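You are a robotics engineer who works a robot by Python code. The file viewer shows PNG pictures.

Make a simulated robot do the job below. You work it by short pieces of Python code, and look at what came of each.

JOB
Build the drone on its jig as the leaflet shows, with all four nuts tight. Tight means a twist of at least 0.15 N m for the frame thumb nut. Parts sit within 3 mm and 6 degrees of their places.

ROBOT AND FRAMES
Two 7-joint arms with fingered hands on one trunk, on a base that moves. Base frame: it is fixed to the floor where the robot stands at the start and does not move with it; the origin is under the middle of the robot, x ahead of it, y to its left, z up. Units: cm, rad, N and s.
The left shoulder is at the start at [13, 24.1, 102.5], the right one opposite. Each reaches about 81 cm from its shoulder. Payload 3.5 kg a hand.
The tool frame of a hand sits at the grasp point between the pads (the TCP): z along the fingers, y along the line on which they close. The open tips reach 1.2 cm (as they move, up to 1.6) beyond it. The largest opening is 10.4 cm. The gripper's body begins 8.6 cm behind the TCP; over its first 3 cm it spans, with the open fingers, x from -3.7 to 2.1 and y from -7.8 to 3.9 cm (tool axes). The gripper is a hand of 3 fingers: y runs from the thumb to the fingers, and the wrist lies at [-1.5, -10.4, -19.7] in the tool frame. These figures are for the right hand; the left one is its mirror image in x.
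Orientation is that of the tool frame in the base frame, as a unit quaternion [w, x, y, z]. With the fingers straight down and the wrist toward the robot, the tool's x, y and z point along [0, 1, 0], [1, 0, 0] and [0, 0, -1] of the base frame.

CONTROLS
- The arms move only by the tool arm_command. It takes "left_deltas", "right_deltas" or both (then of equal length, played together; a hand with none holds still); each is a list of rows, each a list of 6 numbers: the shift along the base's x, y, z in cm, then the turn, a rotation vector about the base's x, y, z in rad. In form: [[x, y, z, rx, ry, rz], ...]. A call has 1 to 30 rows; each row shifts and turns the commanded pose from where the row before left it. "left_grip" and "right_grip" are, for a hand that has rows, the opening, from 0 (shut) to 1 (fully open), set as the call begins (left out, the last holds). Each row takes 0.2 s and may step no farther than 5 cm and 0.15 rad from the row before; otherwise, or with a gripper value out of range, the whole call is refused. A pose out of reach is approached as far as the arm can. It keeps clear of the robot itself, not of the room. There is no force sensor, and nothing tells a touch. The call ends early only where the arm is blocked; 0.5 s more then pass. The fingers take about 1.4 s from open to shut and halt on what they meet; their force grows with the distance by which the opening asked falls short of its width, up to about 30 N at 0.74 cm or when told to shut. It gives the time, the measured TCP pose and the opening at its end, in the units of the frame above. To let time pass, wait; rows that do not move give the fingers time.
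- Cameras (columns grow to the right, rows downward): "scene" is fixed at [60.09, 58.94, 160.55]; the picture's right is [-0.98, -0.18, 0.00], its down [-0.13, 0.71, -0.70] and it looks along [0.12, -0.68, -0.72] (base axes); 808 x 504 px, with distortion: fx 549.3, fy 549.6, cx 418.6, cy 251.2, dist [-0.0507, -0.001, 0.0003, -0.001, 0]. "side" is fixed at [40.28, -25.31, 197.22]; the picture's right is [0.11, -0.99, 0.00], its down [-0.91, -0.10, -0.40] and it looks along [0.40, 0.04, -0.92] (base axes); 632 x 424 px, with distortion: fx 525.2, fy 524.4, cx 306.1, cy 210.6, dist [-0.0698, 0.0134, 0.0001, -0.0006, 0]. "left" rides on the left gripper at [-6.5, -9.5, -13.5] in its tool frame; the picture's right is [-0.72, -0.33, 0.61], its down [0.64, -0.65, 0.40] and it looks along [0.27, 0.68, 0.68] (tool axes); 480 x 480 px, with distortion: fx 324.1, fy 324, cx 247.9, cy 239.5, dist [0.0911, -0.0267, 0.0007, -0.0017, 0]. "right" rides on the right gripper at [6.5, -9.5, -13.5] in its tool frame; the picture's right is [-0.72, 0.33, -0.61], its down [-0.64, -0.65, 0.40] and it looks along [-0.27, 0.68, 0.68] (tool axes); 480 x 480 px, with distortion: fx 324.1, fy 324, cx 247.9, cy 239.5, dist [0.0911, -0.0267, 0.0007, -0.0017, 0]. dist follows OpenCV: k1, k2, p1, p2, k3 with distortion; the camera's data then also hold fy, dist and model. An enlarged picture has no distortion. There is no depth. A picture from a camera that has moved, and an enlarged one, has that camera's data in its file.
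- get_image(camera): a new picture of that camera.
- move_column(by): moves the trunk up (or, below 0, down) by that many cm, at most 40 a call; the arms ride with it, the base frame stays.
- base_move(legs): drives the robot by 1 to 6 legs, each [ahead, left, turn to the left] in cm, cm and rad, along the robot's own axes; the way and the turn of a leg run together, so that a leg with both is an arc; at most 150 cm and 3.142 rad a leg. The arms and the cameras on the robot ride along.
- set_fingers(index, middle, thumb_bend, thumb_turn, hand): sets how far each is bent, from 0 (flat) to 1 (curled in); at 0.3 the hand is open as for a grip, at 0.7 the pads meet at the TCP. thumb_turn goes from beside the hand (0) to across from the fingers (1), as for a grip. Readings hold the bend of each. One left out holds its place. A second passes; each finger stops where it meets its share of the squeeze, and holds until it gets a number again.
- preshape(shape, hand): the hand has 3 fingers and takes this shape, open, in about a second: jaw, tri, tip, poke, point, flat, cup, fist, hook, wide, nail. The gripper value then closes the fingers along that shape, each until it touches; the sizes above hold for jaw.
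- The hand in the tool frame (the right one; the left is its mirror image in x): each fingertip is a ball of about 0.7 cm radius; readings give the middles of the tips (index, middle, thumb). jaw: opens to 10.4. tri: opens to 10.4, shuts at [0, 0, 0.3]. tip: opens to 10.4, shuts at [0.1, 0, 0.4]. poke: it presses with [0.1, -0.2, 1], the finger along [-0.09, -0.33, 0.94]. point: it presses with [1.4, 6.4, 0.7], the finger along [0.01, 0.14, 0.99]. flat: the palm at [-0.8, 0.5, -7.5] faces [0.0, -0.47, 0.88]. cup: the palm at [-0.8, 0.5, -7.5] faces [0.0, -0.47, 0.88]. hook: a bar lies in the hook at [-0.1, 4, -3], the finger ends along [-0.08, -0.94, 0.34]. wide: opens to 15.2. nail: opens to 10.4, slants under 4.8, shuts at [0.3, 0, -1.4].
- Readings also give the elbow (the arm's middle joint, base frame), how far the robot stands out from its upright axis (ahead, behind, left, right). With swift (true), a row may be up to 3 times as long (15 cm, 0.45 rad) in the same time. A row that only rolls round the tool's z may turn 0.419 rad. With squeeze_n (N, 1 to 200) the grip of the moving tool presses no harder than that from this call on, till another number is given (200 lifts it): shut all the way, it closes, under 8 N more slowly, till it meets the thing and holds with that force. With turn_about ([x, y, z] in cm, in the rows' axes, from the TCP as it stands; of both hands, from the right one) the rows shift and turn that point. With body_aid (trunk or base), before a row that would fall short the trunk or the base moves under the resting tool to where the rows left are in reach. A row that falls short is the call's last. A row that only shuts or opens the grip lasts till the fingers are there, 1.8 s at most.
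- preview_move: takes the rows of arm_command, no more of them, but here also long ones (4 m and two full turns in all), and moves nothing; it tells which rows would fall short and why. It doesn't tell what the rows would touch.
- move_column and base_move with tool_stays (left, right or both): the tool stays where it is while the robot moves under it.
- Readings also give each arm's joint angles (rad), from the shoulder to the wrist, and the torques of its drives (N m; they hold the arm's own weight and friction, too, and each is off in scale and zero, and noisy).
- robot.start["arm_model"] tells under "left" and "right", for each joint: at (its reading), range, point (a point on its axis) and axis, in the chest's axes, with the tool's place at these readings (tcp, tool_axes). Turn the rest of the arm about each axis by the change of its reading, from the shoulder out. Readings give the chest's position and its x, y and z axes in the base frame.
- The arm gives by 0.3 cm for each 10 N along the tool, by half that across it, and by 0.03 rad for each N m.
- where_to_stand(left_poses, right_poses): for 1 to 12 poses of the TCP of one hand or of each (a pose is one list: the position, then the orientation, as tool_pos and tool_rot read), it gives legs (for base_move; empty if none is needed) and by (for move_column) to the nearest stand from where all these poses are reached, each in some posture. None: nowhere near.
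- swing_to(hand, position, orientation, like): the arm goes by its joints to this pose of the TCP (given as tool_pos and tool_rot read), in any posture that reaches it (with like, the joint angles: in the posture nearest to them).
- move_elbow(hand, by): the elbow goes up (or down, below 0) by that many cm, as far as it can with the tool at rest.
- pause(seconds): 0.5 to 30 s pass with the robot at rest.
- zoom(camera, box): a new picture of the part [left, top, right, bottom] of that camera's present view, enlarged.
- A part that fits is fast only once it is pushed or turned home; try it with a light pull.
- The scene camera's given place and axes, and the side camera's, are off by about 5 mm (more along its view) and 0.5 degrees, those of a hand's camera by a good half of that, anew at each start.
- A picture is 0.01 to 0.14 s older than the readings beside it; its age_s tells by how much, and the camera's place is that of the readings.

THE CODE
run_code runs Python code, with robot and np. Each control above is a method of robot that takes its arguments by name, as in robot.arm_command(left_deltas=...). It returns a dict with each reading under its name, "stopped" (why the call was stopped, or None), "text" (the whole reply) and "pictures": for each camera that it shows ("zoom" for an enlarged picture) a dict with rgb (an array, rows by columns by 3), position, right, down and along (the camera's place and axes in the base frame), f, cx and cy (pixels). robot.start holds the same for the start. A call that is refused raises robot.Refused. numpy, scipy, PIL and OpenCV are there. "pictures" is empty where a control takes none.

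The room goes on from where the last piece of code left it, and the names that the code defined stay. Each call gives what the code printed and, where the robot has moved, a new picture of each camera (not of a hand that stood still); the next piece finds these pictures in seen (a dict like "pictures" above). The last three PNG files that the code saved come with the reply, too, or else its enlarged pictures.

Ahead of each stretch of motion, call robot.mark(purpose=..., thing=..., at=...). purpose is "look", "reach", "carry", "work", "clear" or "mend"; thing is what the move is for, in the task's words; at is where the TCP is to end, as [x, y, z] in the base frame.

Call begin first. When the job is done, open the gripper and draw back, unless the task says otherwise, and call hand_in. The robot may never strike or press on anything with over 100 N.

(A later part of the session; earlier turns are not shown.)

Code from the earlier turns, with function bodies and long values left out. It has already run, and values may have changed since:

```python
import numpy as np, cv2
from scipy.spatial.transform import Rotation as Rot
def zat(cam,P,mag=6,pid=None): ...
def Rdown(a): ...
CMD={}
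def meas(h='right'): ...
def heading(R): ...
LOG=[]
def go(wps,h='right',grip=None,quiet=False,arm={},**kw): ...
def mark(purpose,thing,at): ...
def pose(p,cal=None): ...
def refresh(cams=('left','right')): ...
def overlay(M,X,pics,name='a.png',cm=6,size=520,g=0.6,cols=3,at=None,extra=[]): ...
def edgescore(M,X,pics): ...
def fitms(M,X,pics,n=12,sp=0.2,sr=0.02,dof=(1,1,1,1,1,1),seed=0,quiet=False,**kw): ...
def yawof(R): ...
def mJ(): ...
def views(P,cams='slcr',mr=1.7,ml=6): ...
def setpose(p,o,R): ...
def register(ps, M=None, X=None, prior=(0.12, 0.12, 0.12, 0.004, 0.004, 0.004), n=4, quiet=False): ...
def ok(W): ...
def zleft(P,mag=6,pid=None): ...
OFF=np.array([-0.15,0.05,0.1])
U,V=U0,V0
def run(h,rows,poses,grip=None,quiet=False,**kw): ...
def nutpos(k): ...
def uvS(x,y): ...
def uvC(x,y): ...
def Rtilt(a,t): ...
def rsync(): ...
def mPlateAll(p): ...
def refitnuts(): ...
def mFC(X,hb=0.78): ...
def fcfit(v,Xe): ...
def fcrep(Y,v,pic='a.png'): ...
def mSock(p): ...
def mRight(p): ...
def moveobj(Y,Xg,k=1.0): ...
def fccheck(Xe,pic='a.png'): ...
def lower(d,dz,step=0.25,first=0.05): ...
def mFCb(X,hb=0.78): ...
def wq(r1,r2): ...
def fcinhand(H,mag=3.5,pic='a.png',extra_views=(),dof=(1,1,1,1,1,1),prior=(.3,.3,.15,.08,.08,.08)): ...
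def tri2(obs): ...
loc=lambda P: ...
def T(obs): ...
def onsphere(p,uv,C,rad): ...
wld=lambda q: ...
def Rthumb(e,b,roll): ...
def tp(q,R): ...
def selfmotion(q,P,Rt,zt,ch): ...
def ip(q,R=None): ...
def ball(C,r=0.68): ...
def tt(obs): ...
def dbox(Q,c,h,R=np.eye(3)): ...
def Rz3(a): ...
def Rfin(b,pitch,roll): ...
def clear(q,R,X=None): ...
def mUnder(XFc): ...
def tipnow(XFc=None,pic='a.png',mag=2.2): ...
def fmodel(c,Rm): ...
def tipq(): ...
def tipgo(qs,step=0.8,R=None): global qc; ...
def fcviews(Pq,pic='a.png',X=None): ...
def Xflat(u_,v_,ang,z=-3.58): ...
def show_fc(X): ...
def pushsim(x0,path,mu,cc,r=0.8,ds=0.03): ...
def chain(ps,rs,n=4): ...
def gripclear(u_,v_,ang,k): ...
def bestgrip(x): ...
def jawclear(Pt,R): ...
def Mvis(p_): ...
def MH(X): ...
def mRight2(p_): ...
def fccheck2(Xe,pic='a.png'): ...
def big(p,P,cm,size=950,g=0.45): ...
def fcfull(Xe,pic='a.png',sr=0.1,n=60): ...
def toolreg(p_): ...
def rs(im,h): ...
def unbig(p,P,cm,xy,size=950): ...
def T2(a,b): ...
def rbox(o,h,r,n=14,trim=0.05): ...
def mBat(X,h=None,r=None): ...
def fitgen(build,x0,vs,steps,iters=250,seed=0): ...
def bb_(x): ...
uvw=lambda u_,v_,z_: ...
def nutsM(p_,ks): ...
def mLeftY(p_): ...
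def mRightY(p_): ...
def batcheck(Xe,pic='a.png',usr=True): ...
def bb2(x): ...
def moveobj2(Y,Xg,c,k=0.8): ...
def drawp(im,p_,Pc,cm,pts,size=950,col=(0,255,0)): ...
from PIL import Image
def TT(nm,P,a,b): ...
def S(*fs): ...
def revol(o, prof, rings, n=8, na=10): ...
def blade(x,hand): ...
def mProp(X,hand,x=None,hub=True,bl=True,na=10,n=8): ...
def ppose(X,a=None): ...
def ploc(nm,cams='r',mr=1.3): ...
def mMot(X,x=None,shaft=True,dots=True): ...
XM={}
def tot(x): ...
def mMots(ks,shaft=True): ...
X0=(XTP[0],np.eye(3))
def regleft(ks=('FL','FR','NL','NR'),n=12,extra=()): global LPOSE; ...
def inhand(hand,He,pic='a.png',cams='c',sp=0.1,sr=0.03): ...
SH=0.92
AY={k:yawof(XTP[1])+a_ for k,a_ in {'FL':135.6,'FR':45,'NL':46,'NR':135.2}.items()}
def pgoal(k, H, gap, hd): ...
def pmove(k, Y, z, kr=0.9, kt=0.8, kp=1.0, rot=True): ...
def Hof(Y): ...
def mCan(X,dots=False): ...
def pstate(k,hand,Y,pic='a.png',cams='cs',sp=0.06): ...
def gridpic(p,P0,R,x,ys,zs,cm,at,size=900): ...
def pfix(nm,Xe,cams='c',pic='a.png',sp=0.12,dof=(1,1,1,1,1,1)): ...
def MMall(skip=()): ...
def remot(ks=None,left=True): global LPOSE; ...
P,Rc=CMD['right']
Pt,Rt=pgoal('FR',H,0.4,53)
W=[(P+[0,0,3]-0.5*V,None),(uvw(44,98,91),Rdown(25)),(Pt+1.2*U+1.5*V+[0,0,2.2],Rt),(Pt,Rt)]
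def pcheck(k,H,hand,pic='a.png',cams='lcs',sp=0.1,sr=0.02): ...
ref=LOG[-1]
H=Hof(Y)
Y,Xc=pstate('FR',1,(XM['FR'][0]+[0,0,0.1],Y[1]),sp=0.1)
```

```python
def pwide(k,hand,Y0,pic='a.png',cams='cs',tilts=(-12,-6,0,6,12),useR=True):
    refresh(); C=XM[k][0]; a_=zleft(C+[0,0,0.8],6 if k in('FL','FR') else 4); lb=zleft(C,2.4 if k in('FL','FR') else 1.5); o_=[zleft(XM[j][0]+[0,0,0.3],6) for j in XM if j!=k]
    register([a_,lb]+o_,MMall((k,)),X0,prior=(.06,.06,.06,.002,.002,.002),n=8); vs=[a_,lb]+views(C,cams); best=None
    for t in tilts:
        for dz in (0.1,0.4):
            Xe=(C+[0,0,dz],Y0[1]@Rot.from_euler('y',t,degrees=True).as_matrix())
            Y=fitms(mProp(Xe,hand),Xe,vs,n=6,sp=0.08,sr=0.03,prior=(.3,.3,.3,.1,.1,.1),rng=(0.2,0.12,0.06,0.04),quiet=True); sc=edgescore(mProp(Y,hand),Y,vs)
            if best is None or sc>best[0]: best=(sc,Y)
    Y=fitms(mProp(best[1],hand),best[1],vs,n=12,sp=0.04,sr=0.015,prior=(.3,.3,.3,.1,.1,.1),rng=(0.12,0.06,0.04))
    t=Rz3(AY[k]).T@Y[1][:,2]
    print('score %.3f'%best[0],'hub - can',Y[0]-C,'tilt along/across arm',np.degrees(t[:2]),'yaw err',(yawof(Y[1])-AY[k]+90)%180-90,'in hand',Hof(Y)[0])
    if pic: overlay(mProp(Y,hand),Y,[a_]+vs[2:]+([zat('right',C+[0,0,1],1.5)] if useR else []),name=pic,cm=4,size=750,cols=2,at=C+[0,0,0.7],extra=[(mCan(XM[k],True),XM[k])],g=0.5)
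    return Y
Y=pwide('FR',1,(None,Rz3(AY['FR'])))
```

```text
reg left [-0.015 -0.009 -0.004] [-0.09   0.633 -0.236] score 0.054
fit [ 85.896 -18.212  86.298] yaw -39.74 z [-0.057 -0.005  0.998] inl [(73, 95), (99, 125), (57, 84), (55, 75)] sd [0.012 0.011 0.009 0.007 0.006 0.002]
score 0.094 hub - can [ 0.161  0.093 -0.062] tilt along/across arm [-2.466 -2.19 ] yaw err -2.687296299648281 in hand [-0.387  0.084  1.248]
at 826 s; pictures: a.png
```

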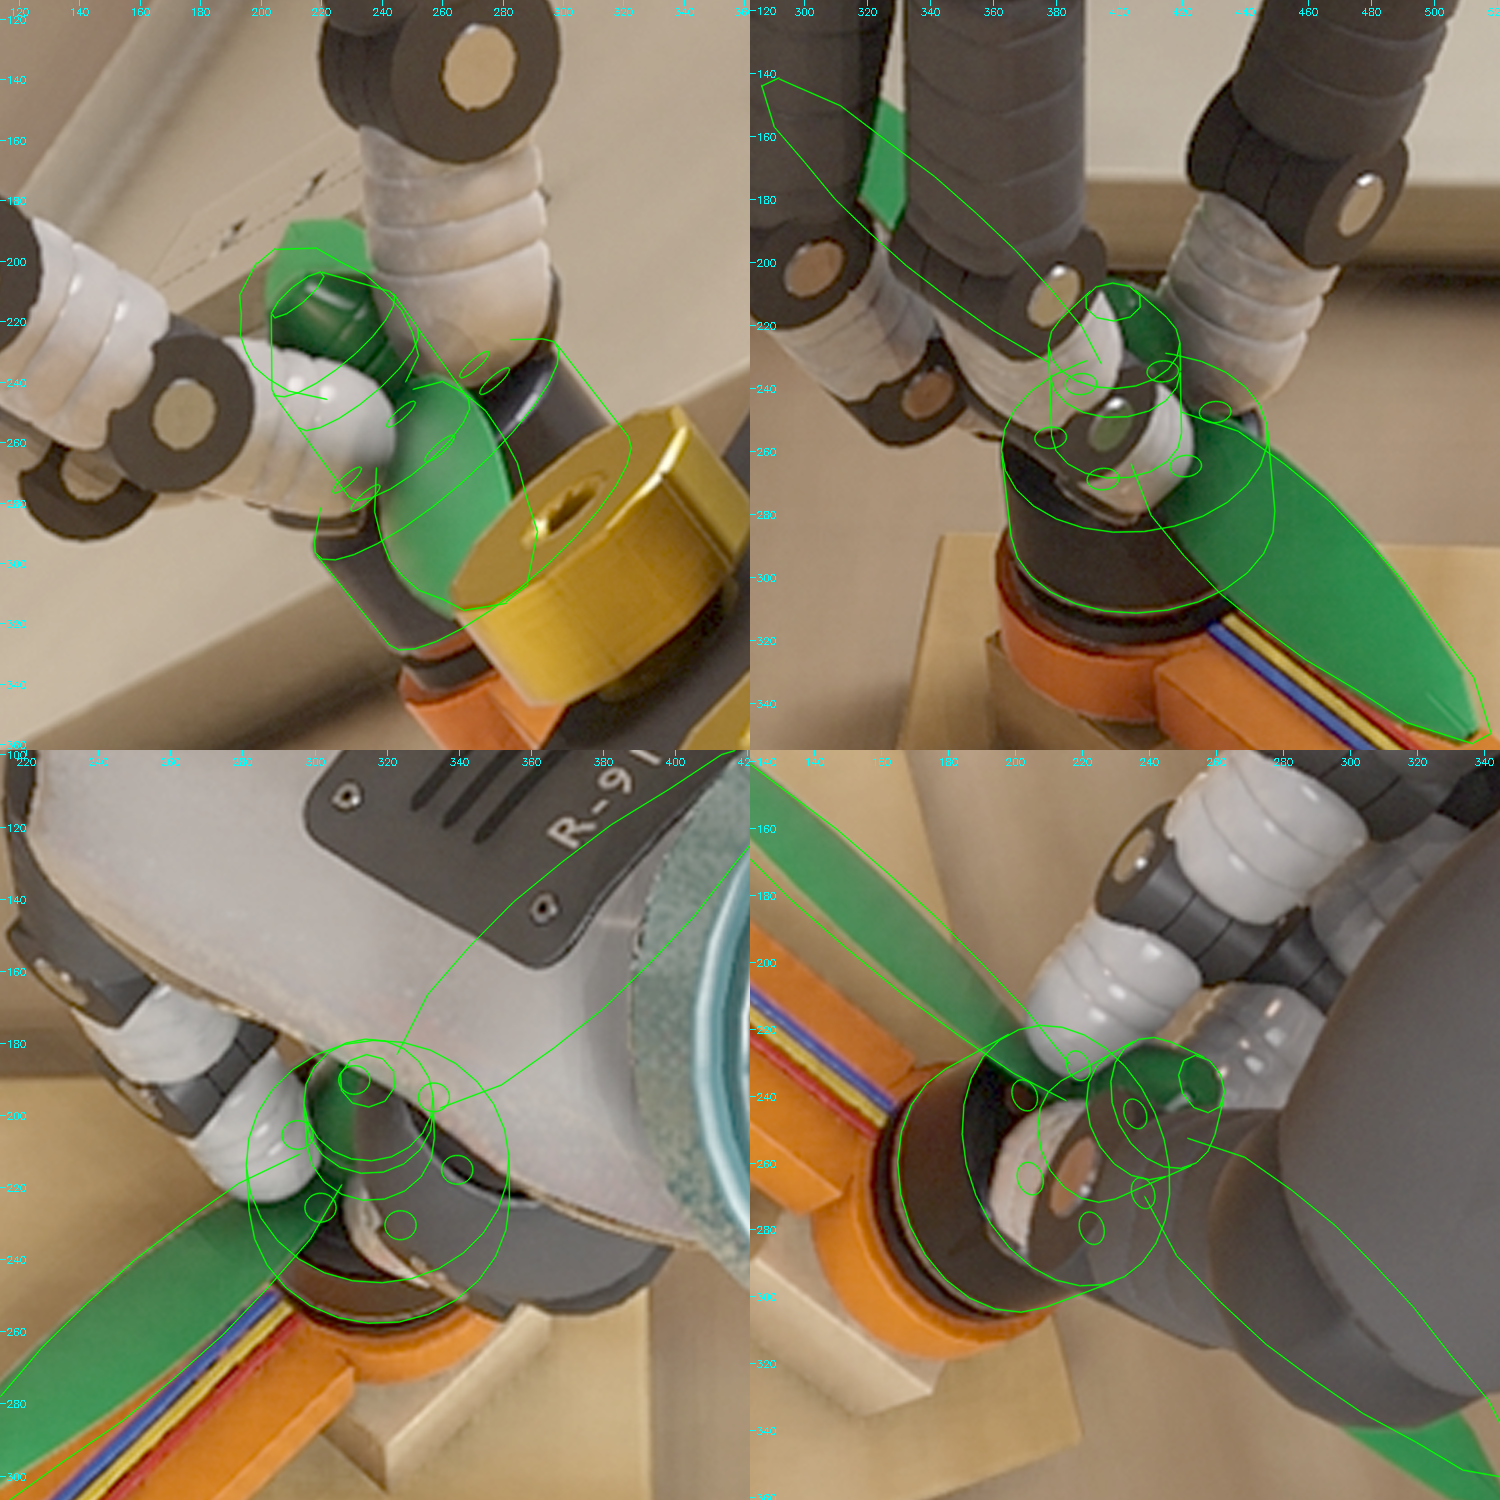

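```python
def pwide(k,hand,Y0,pic='a.png',cams='cs',tilts=(-12,-8,-4,0,4,8,12),dzs=(0.05,0.3)):
    refresh(); C=XM[k][0]; a_=zleft(C+[0,0,0.8],6 if k in('FL','FR') else 4); lb=zleft(C,2.4 if k in('FL','FR') else 1.5); o_=[zleft(XM[j][0]+[0,0,0.3],6) for j in XM if j!=k]
    register([a_,lb]+o_,MMall((k,)),X0,prior=(.06,.06,.06,.002,.002,.002),n=8); r_=zat('right',C+[0,0,1],1.3)
    o,Rr=pose(r_); setpose(r_,o-OFF*[1,1,0],Rr)
    vs=[a_,lb]+views(C,cams)+[r_]; best=None
    for t in tilts:
        for dz in dzs:
            Xe=(C+[0,0,dz],Y0[1]@Rot.from_euler('y',t,degrees=True).as_matrix())
            Y=fitms(mProp(Xe,hand),Xe,vs,n=10,sp=0.08,sr=0.04,prior=(.3,.3,.3,.1,.1,.1),rng=(0.2,0.12,0.06,0.04),quiet=True); sc=edgescore(mProp(Y,hand),Y,vs)
            if best is None or sc>best[0]: best=(sc,Y)
    Y=fitms(mProp(best[1],hand),best[1],vs,n=16,sp=0.05,sr=0.02,prior=(.3,.3,.3,.1,.1,.1),rng=(0.12,0.06,0.04))
    t=Rz3(AY[k]).T@Y[1][:,2]
    print('score %.3f'%best[0],'hub - can',Y[0]-C,'tilt along/across arm',np.degrees(t[:2]),'yaw err',(yawof(Y[1])-AY[k]+90)%180-90,'in hand',Hof(Y)[0])
    if pic: overlay(mProp(Y,hand),Y,[a_]+vs[2:],name=pic,cm=5,size=750,cols=2,at=C+[0,0,0.7],extra=[(mCan(XM[k],True),XM[k])],g=0.5)
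    return Y
Y=pwide('FR',1,(None,Rz3(AY['FR']-1)),tilts=(-12,-10,-8,-6,-4))
```

```text
reg left [-0.016 -0.008 -0.002] [-0.185  0.577 -0.221] score 0.054
fit [ 85.989 -18.278  86.329] yaw -37.30 z [-0.133  0.026  0.991] inl [(65, 83), (79, 116), (53, 70), (62, 83), (33, 55)] sd [0.01  0.01  0.009 0.008 0.006 0.002]
score 0.083 hub - can [ 0.255  0.027 -0.031] tilt along/across arm [-6.971 -3.391] yaw err -0.24417830516907202 in hand [-0.502  0.09   1.221]
at 826 s; pictures: a.png
```

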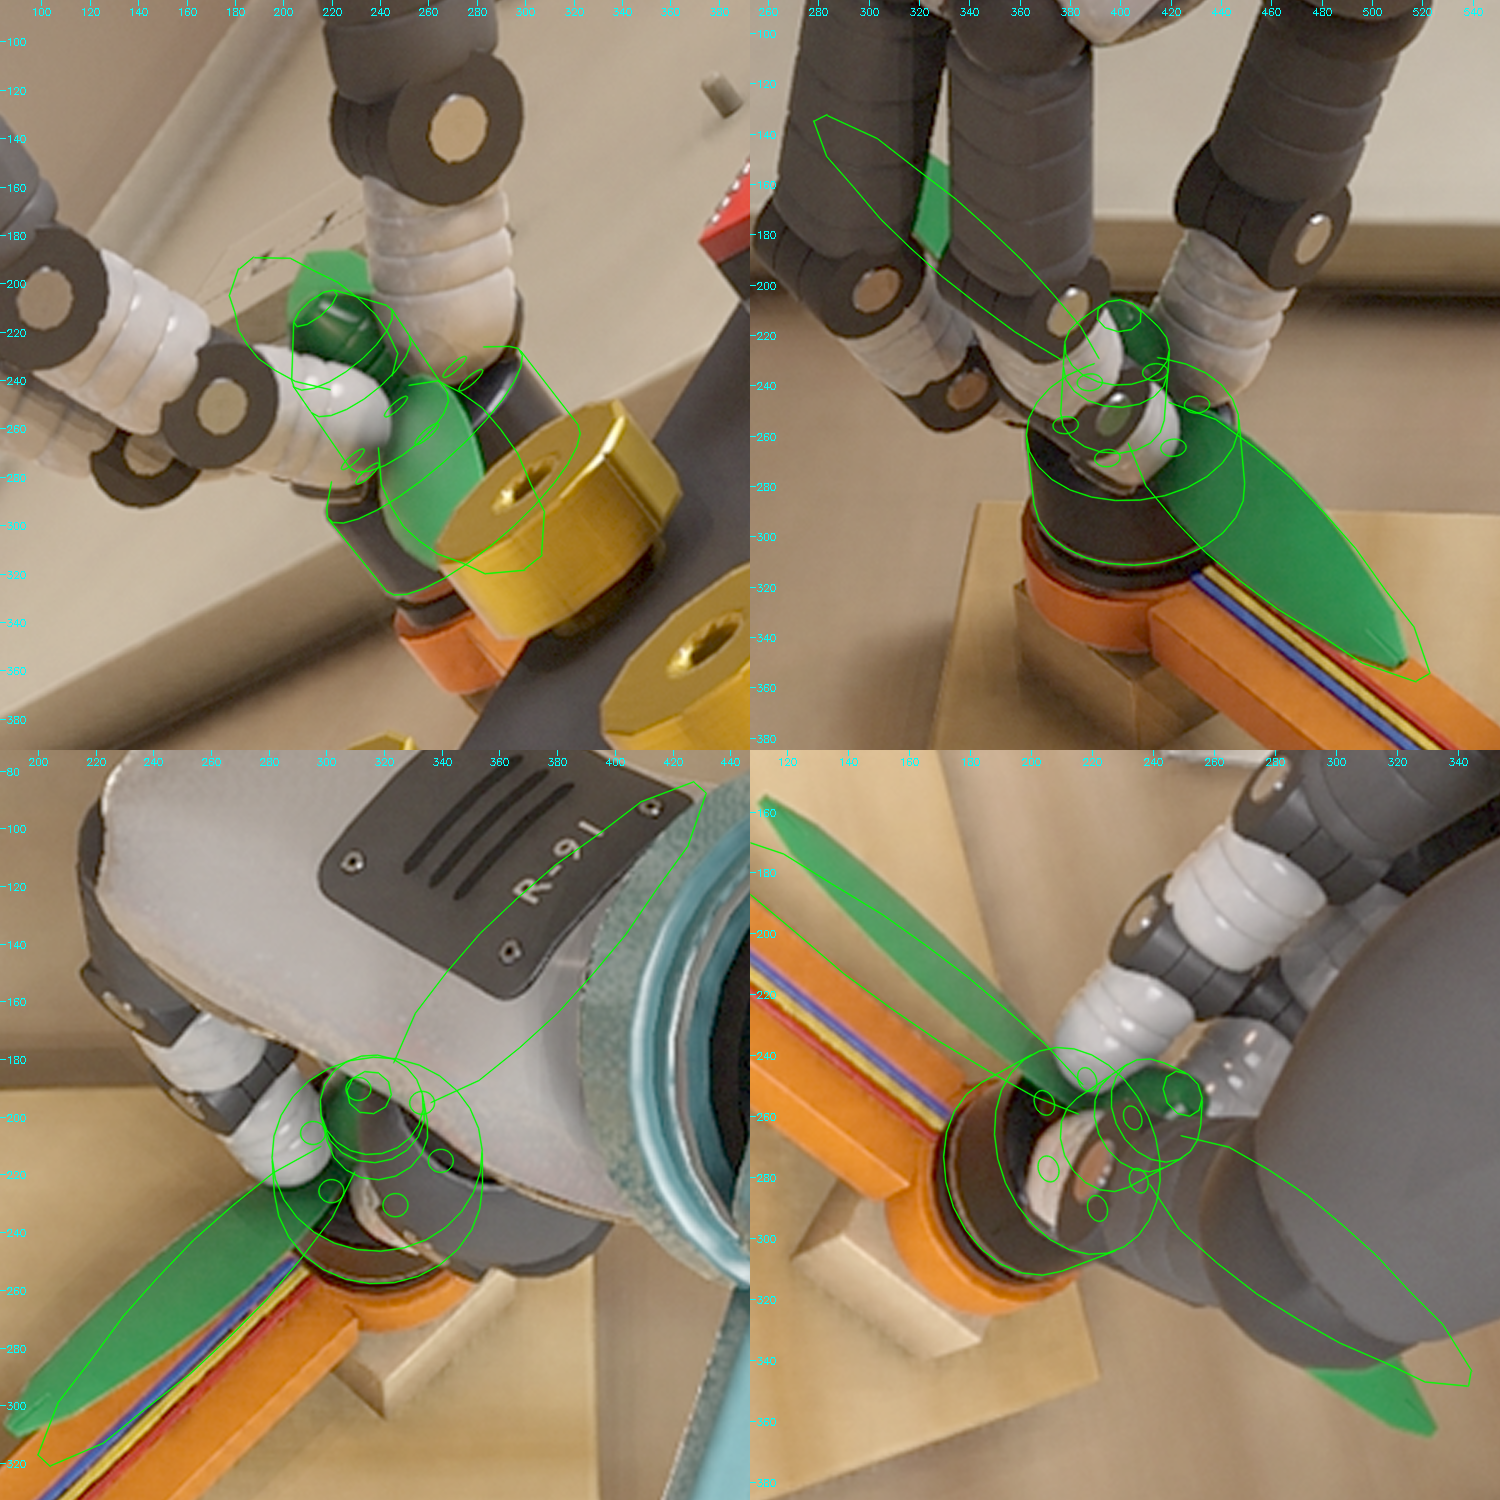

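```python
Y=pwide('FR',1,(None,Rz3(AY['FR']-5.5)),tilts=(-7,-5,-3,-1))
```

```text
reg left [-0.015 -0.008 -0.003] [-0.073  0.57  -0.184] score 0.054
fit [ 85.787 -18.337  86.339] yaw -42.33 z [0.005 0.061 0.998] inl [(96, 105), (103, 127), (74, 90), (76, 99), (69, 84)] sd [0.009 0.008 0.007 0.006 0.005 0.001]
score 0.111 hub - can [ 0.053 -0.032 -0.021] tilt along/across arm [-1.882  2.941] yaw err -5.279890616314262 in hand [-0.377 -0.077  1.193]
at 826 s; pictures: a.png
```

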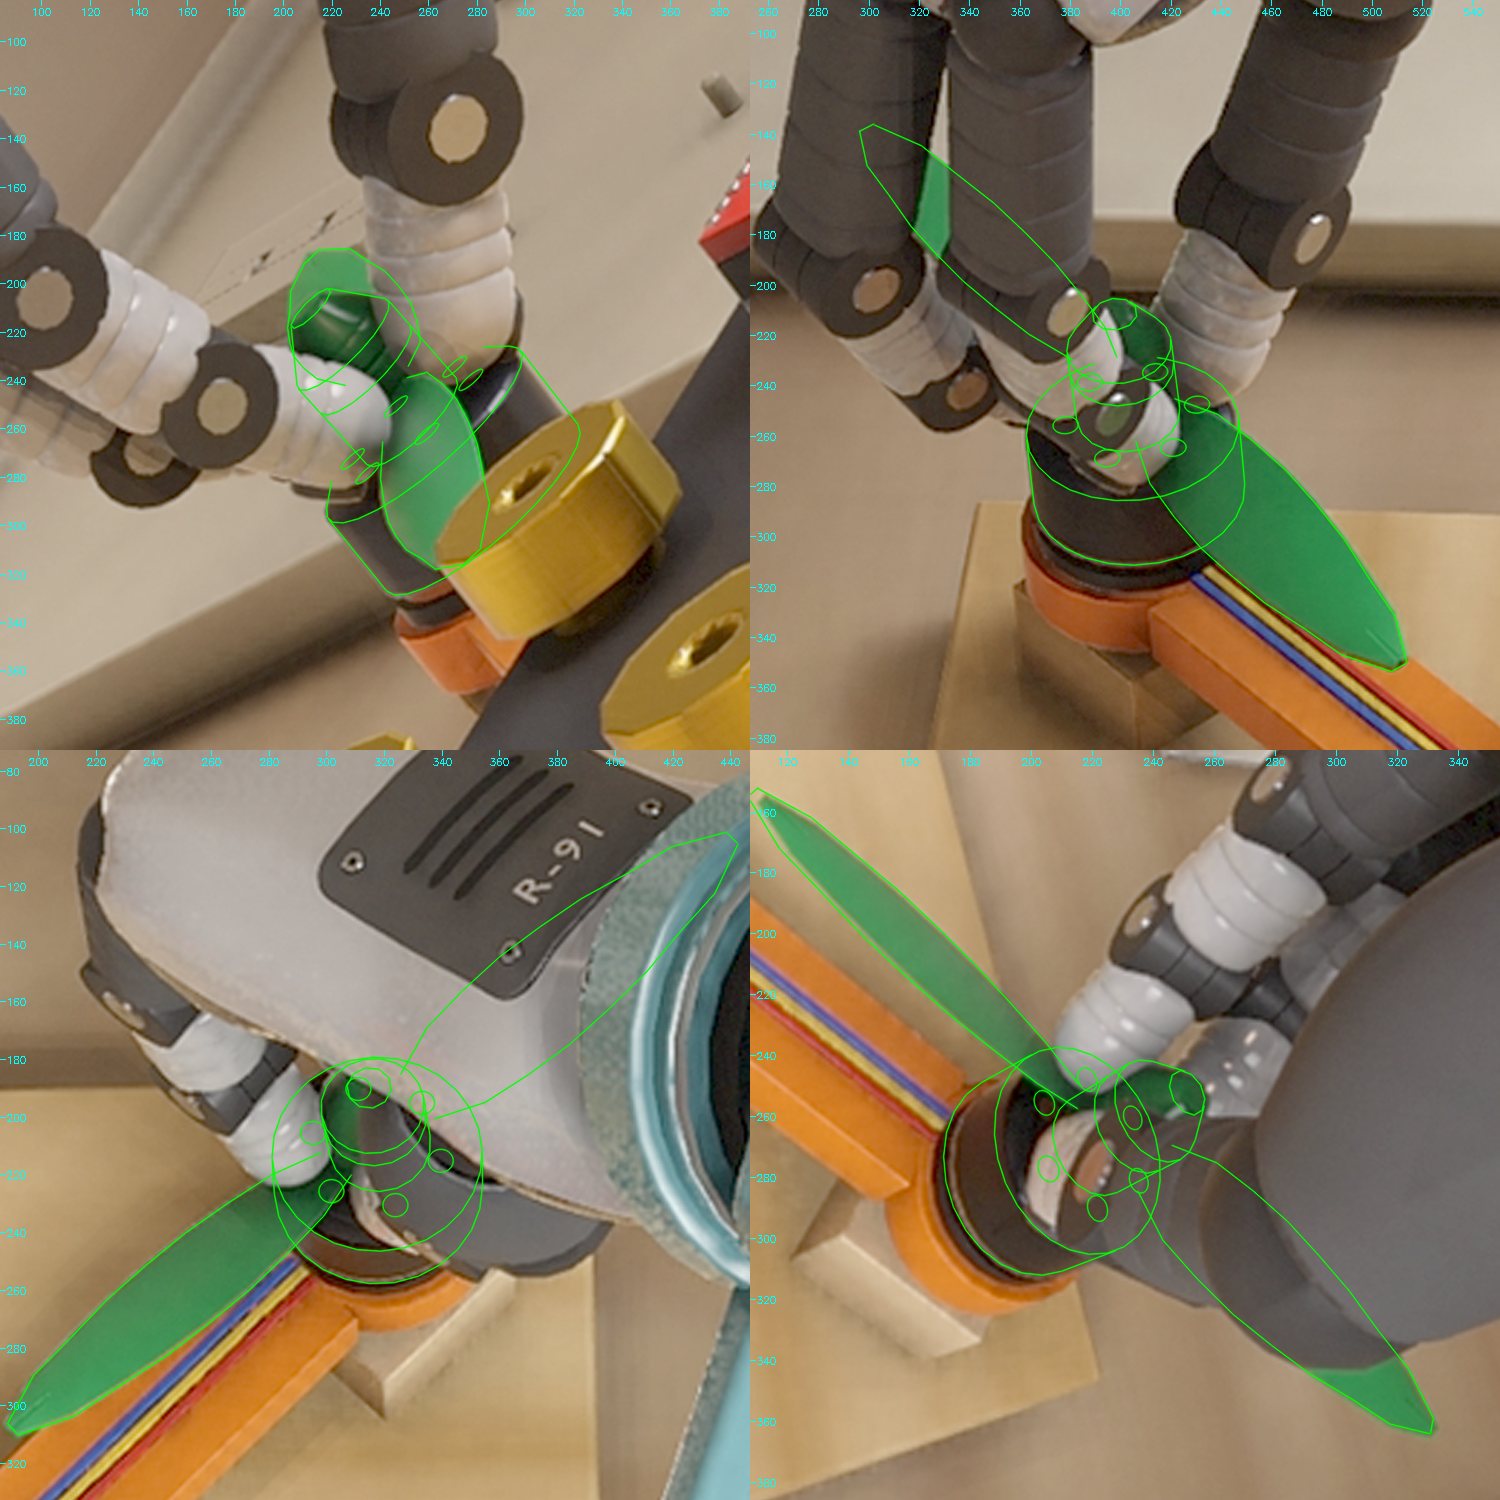

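```python
def pturn(k,deg,d=(0,0,0),n=2):
    P,Rc=CMD['right']; c,R=meas(); piv=XM[k][0]+OFF+(P-c); D=Rz3(deg)
    Pn=np.r_[(piv+D@(P-piv))[:2],P[2]]+np.array(d); rows=[list((Pn-P)/n)+[0,0,np.radians(deg)/n]]*n
    return run('right',rows,[(P+(Pn-P)*i/n,Rz3(deg*i/n)@Rc) for i in range(n+1)])
pturn('FR',5.5,d=(-0.02,-0.06,0))
print(wq(LOG[-1],ref))
def pseat(k,hand,yaws=(-6,-3,0,3,6),pic='a.png',cams='cs',useR=True):
    refresh(); C=XM[k][0]; a_=zleft(C+[0,0,0.8],6 if k in('FL','FR') else 4); lb=zleft(C,2.4 if k in('FL','FR') else 1.5); o_=[zleft(XM[j][0]+[0,0,0.3],6) for j in XM if j!=k]
    register([a_,lb]+o_,MMall((k,)),X0,prior=(.06,.06,.06,.002,.002,.002),n=8); vs=[a_,lb]+views(C,cams)
    if useR: r_=zat('right',C+[0,0,1],1.3); o,Rr=pose(r_); setpose(r_,o-OFF*[1,1,0],Rr); vs.append(r_)
    best=None
    for yw in yaws:
        for dz in (0.02,0.25):
            Xe=(C+[0,0,dz],Rz3(AY[k]+yw))
            Y=fitms(mProp(Xe,hand),Xe,vs,n=8,sp=0.06,sr=0.025,prior=(.3,.3,.3,.1,.1,.1),rng=(0.2,0.12,0.06,0.04),quiet=True); sc=edgescore(mProp(Y,hand),Y,vs)
            if best is None or sc>best[0]: best=(sc,Y)
    Y=fitms(mProp(best[1],hand),best[1],vs,n=16,sp=0.04,sr=0.02,prior=(.3,.3,.3,.1,.1,.1),rng=(0.12,0.06,0.04),quiet=True)
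    Xc=fitms(mCan(XM[k],True),XM[k],[a_]+vs[2:2+len(cams)],dof=(1,1,1,0,0,0),n=12,sp=0.06,rng=(0.12,0.08,0.05,0.04),quiet=True)
    t=Rz3(AY[k]).T@Y[1][:,2]
    print('score %.3f'%edgescore(mProp(Y,hand),Y,vs),'motor moved',Xc[0]-C,'hub - can',Y[0]-Xc[0],'tilt along/across arm',np.degrees(t[:2]),'yaw err %.1f'%((yawof(Y[1])-AY[k]+90)%180-90),'in hand',Hof(Y)[0])
    if pic: overlay(mProp(Y,hand),Y,[a_]+vs[2:],name=pic,cm=5,size=700,cols=2,at=C+[0,0,0.7],extra=[(mCan(Xc,True),Xc)],g=0.5)
    return Y
Y=pseat('FR',1)
```

```text
t 827.2 right [ 85.2  -18.2   87.52] a 58.4 z [ 0.077  0.051 -0.996] w 0.47 | meas-cmd [-0.073  0.061  0.048] [-0.11  -4.831 -4.103] | elbow [71.32, -55.56, 105.02] q [2.318, 1.445, -1.902, 2.295, 1.351, -0.953, 0.449] 
t 827.2 force on hand (tool) [ 0.   2.4 -0.8] Tz -0.18 +- 0.09 res [-0.4  2.  -0.2 -0.4  0.6  0.8 -0.2] dtau [-0.87  1.29 -0.76  0.28  0.3  -0.29 -0.14] tips [[0.39, 0.68, 0.37], [-1.13, 0.97, 0.35], [0.06, -0.94, 0.24]]
reg left [ 0.003  0.007 -0.022] [-0.375  0.971 -0.141] score 0.054
score 0.110 motor moved [ 0.012  0.014 -0.021] hub - can [ 0.058 -0.085  0.002] tilt along/across arm [-3.864  2.121] yaw err -0.0 in hand [-0.411  0.04   1.103]
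at 827 s; pictures: scene, right, side, a.png
```

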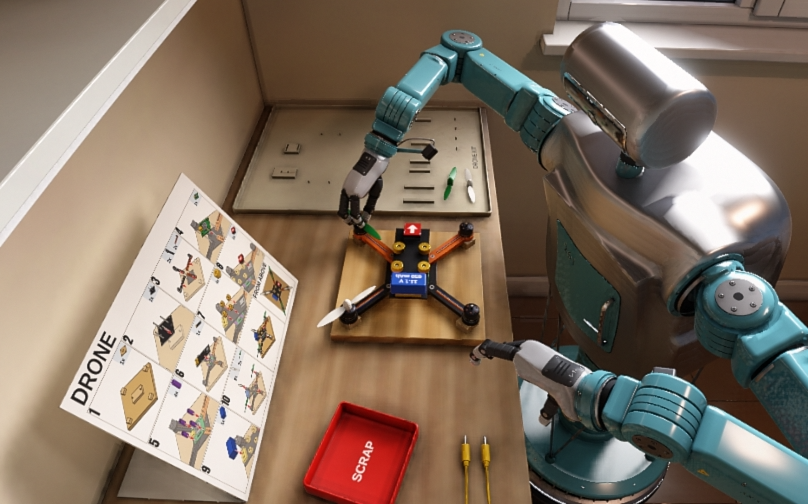

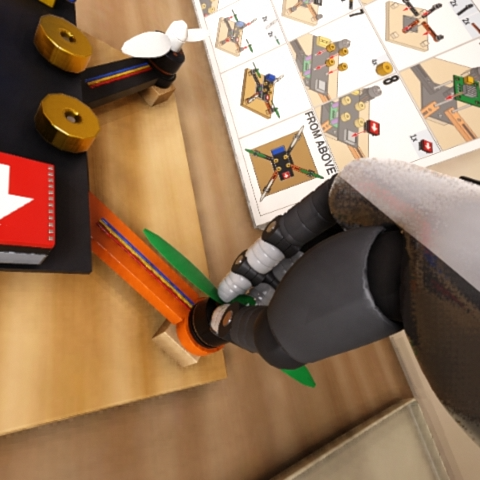

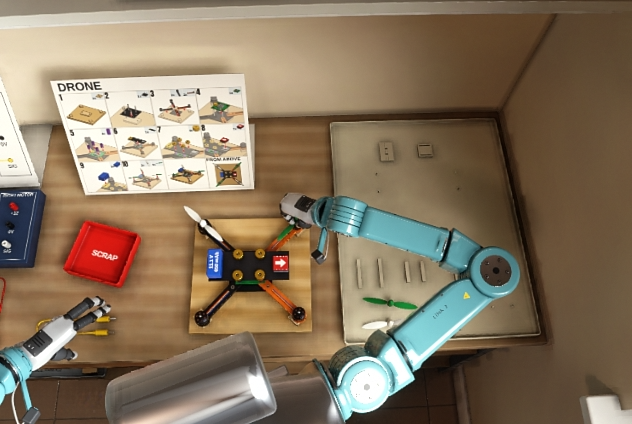

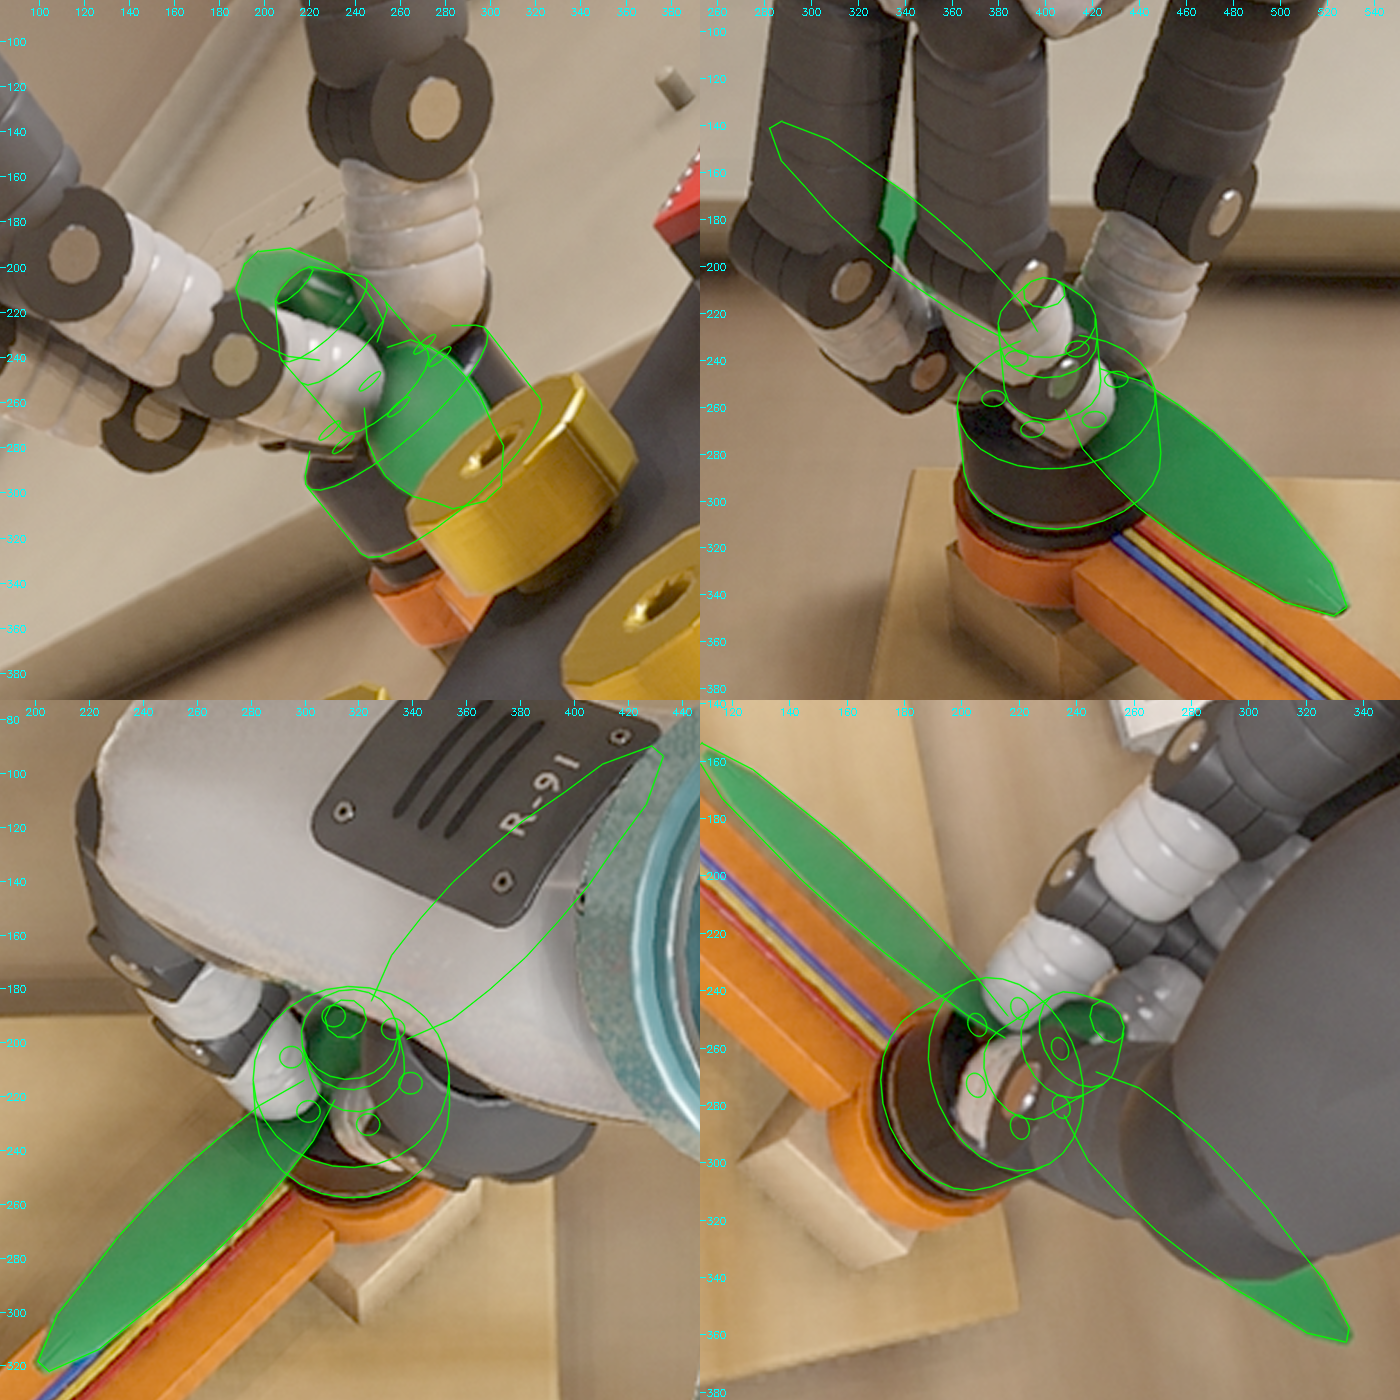

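```python
P,Rc=CMD['right']
run('right',[[0,0,0.28,0,0,0],[0,0,0.27,0,0,0]],[(P,Rc),(P+[0,0,0.28],Rc),(P+[0,0,0.55],Rc)])
print(wq(LOG[-1],ref))
Y=pseat('FR',1,yaws=(-3,0,3))
```

```text
t 828.1 right [ 85.31 -18.22  88.02] a 58.5 z [ 0.075  0.052 -0.996] w 0.61 | meas-cmd [ 0.037  0.041 -0.002] [ 0.377 -2.978 -2.112] | elbow [71.5, -55.55, 105.19] q [2.325, 1.445, -1.892, 2.29, 1.37, -0.965, 0.442] 
t 828.1 force on hand (tool) [-0.   1.2  1.3] Tz -0.08 +- 0.09 res [ 0.6 -0.1 -0.5  0.2 -0.1 -0.   0. ] dtau [ 0.58  0.04  0.03  0.24  0.04 -0.06 -0.07] tips [[0.58, 0.79, 0.44], [-1.22, 1.03, 0.45], [-0.06, -0.97, 0.26]]
reg left [ 0.006  0.005 -0.01 ] [-0.033  0.833 -0.031] score 0.054
score 0.113 motor moved [ 0.004  0.012 -0.013] hub - can [ 0.033 -0.042  0.441] tilt along/across arm [-0.131  1.319] yaw err -0.1 in hand [-0.258  0.014  1.147]
at 828 s; pictures: scene, right, side, a.png
```

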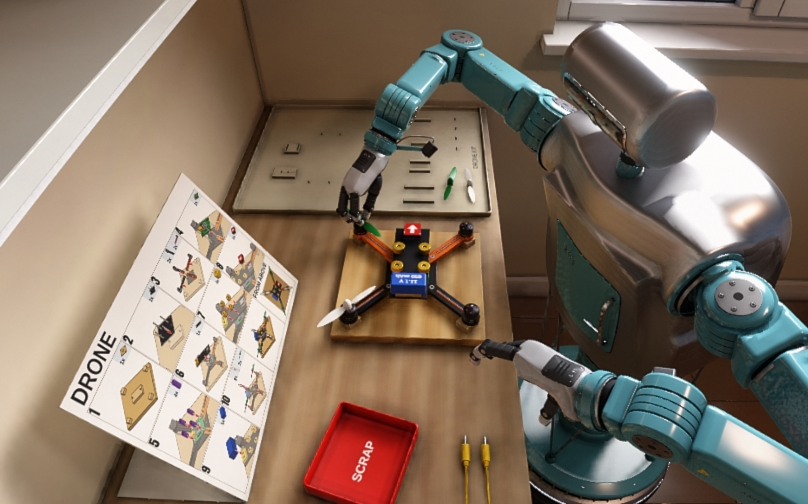

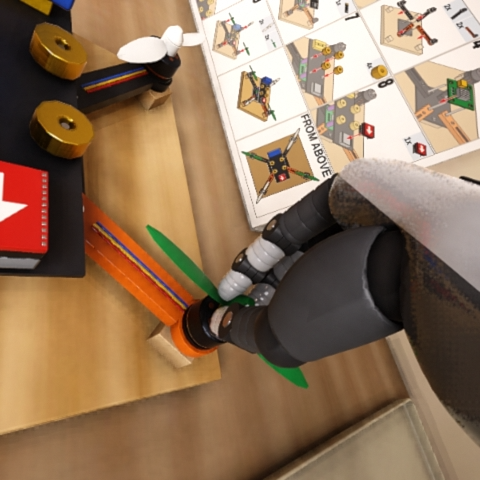

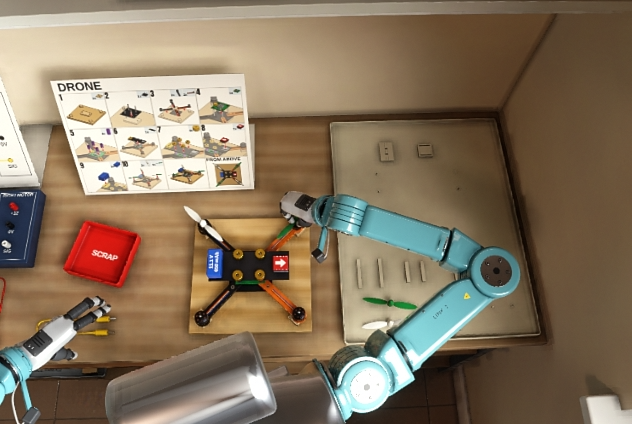

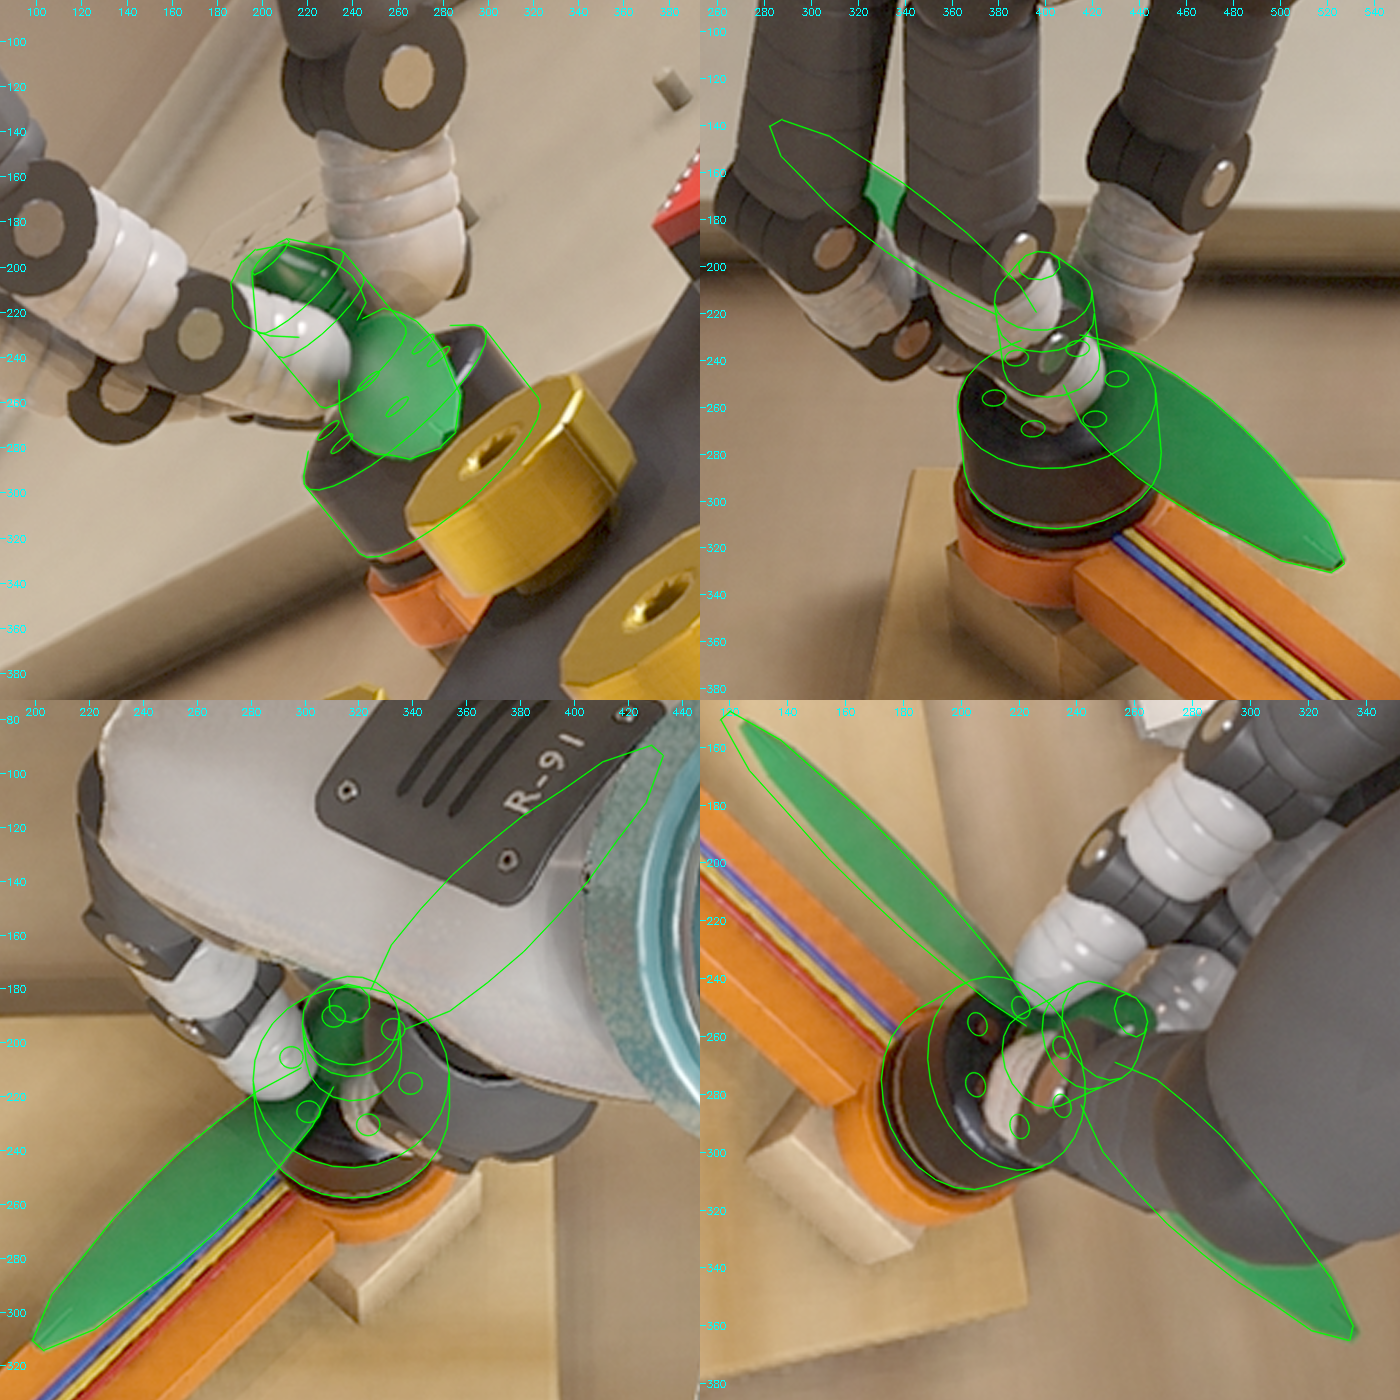

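```python
refresh()
r1=robot.zoom(camera='side',box=[60,125,260,205])['pictures']['zoom']['rgb']
r2=robot.zoom(camera='side',box=[100,150,175,200])['pictures']['zoom']['rgb']
r3=robot.zoom(camera='scene',box=[170,290,300,440])['pictures']['zoom']['rgb']
Image.fromarray(r2).resize((r2.shape[1]*2,r2.shape[0]*2),Image.LANCZOS).save('a.png')
Image.fromarray(r1).resize((r1.shape[1]*3,r1.shape[0]*3),Image.LANCZOS).save('b.png')
Image.fromarray(r3).resize((r3.shape[1]*2,r3.shape[0]*2),Image.LANCZOS).save('c.png')
```

```text
at 828 s; pictures: a.png, b.png, c.png
```

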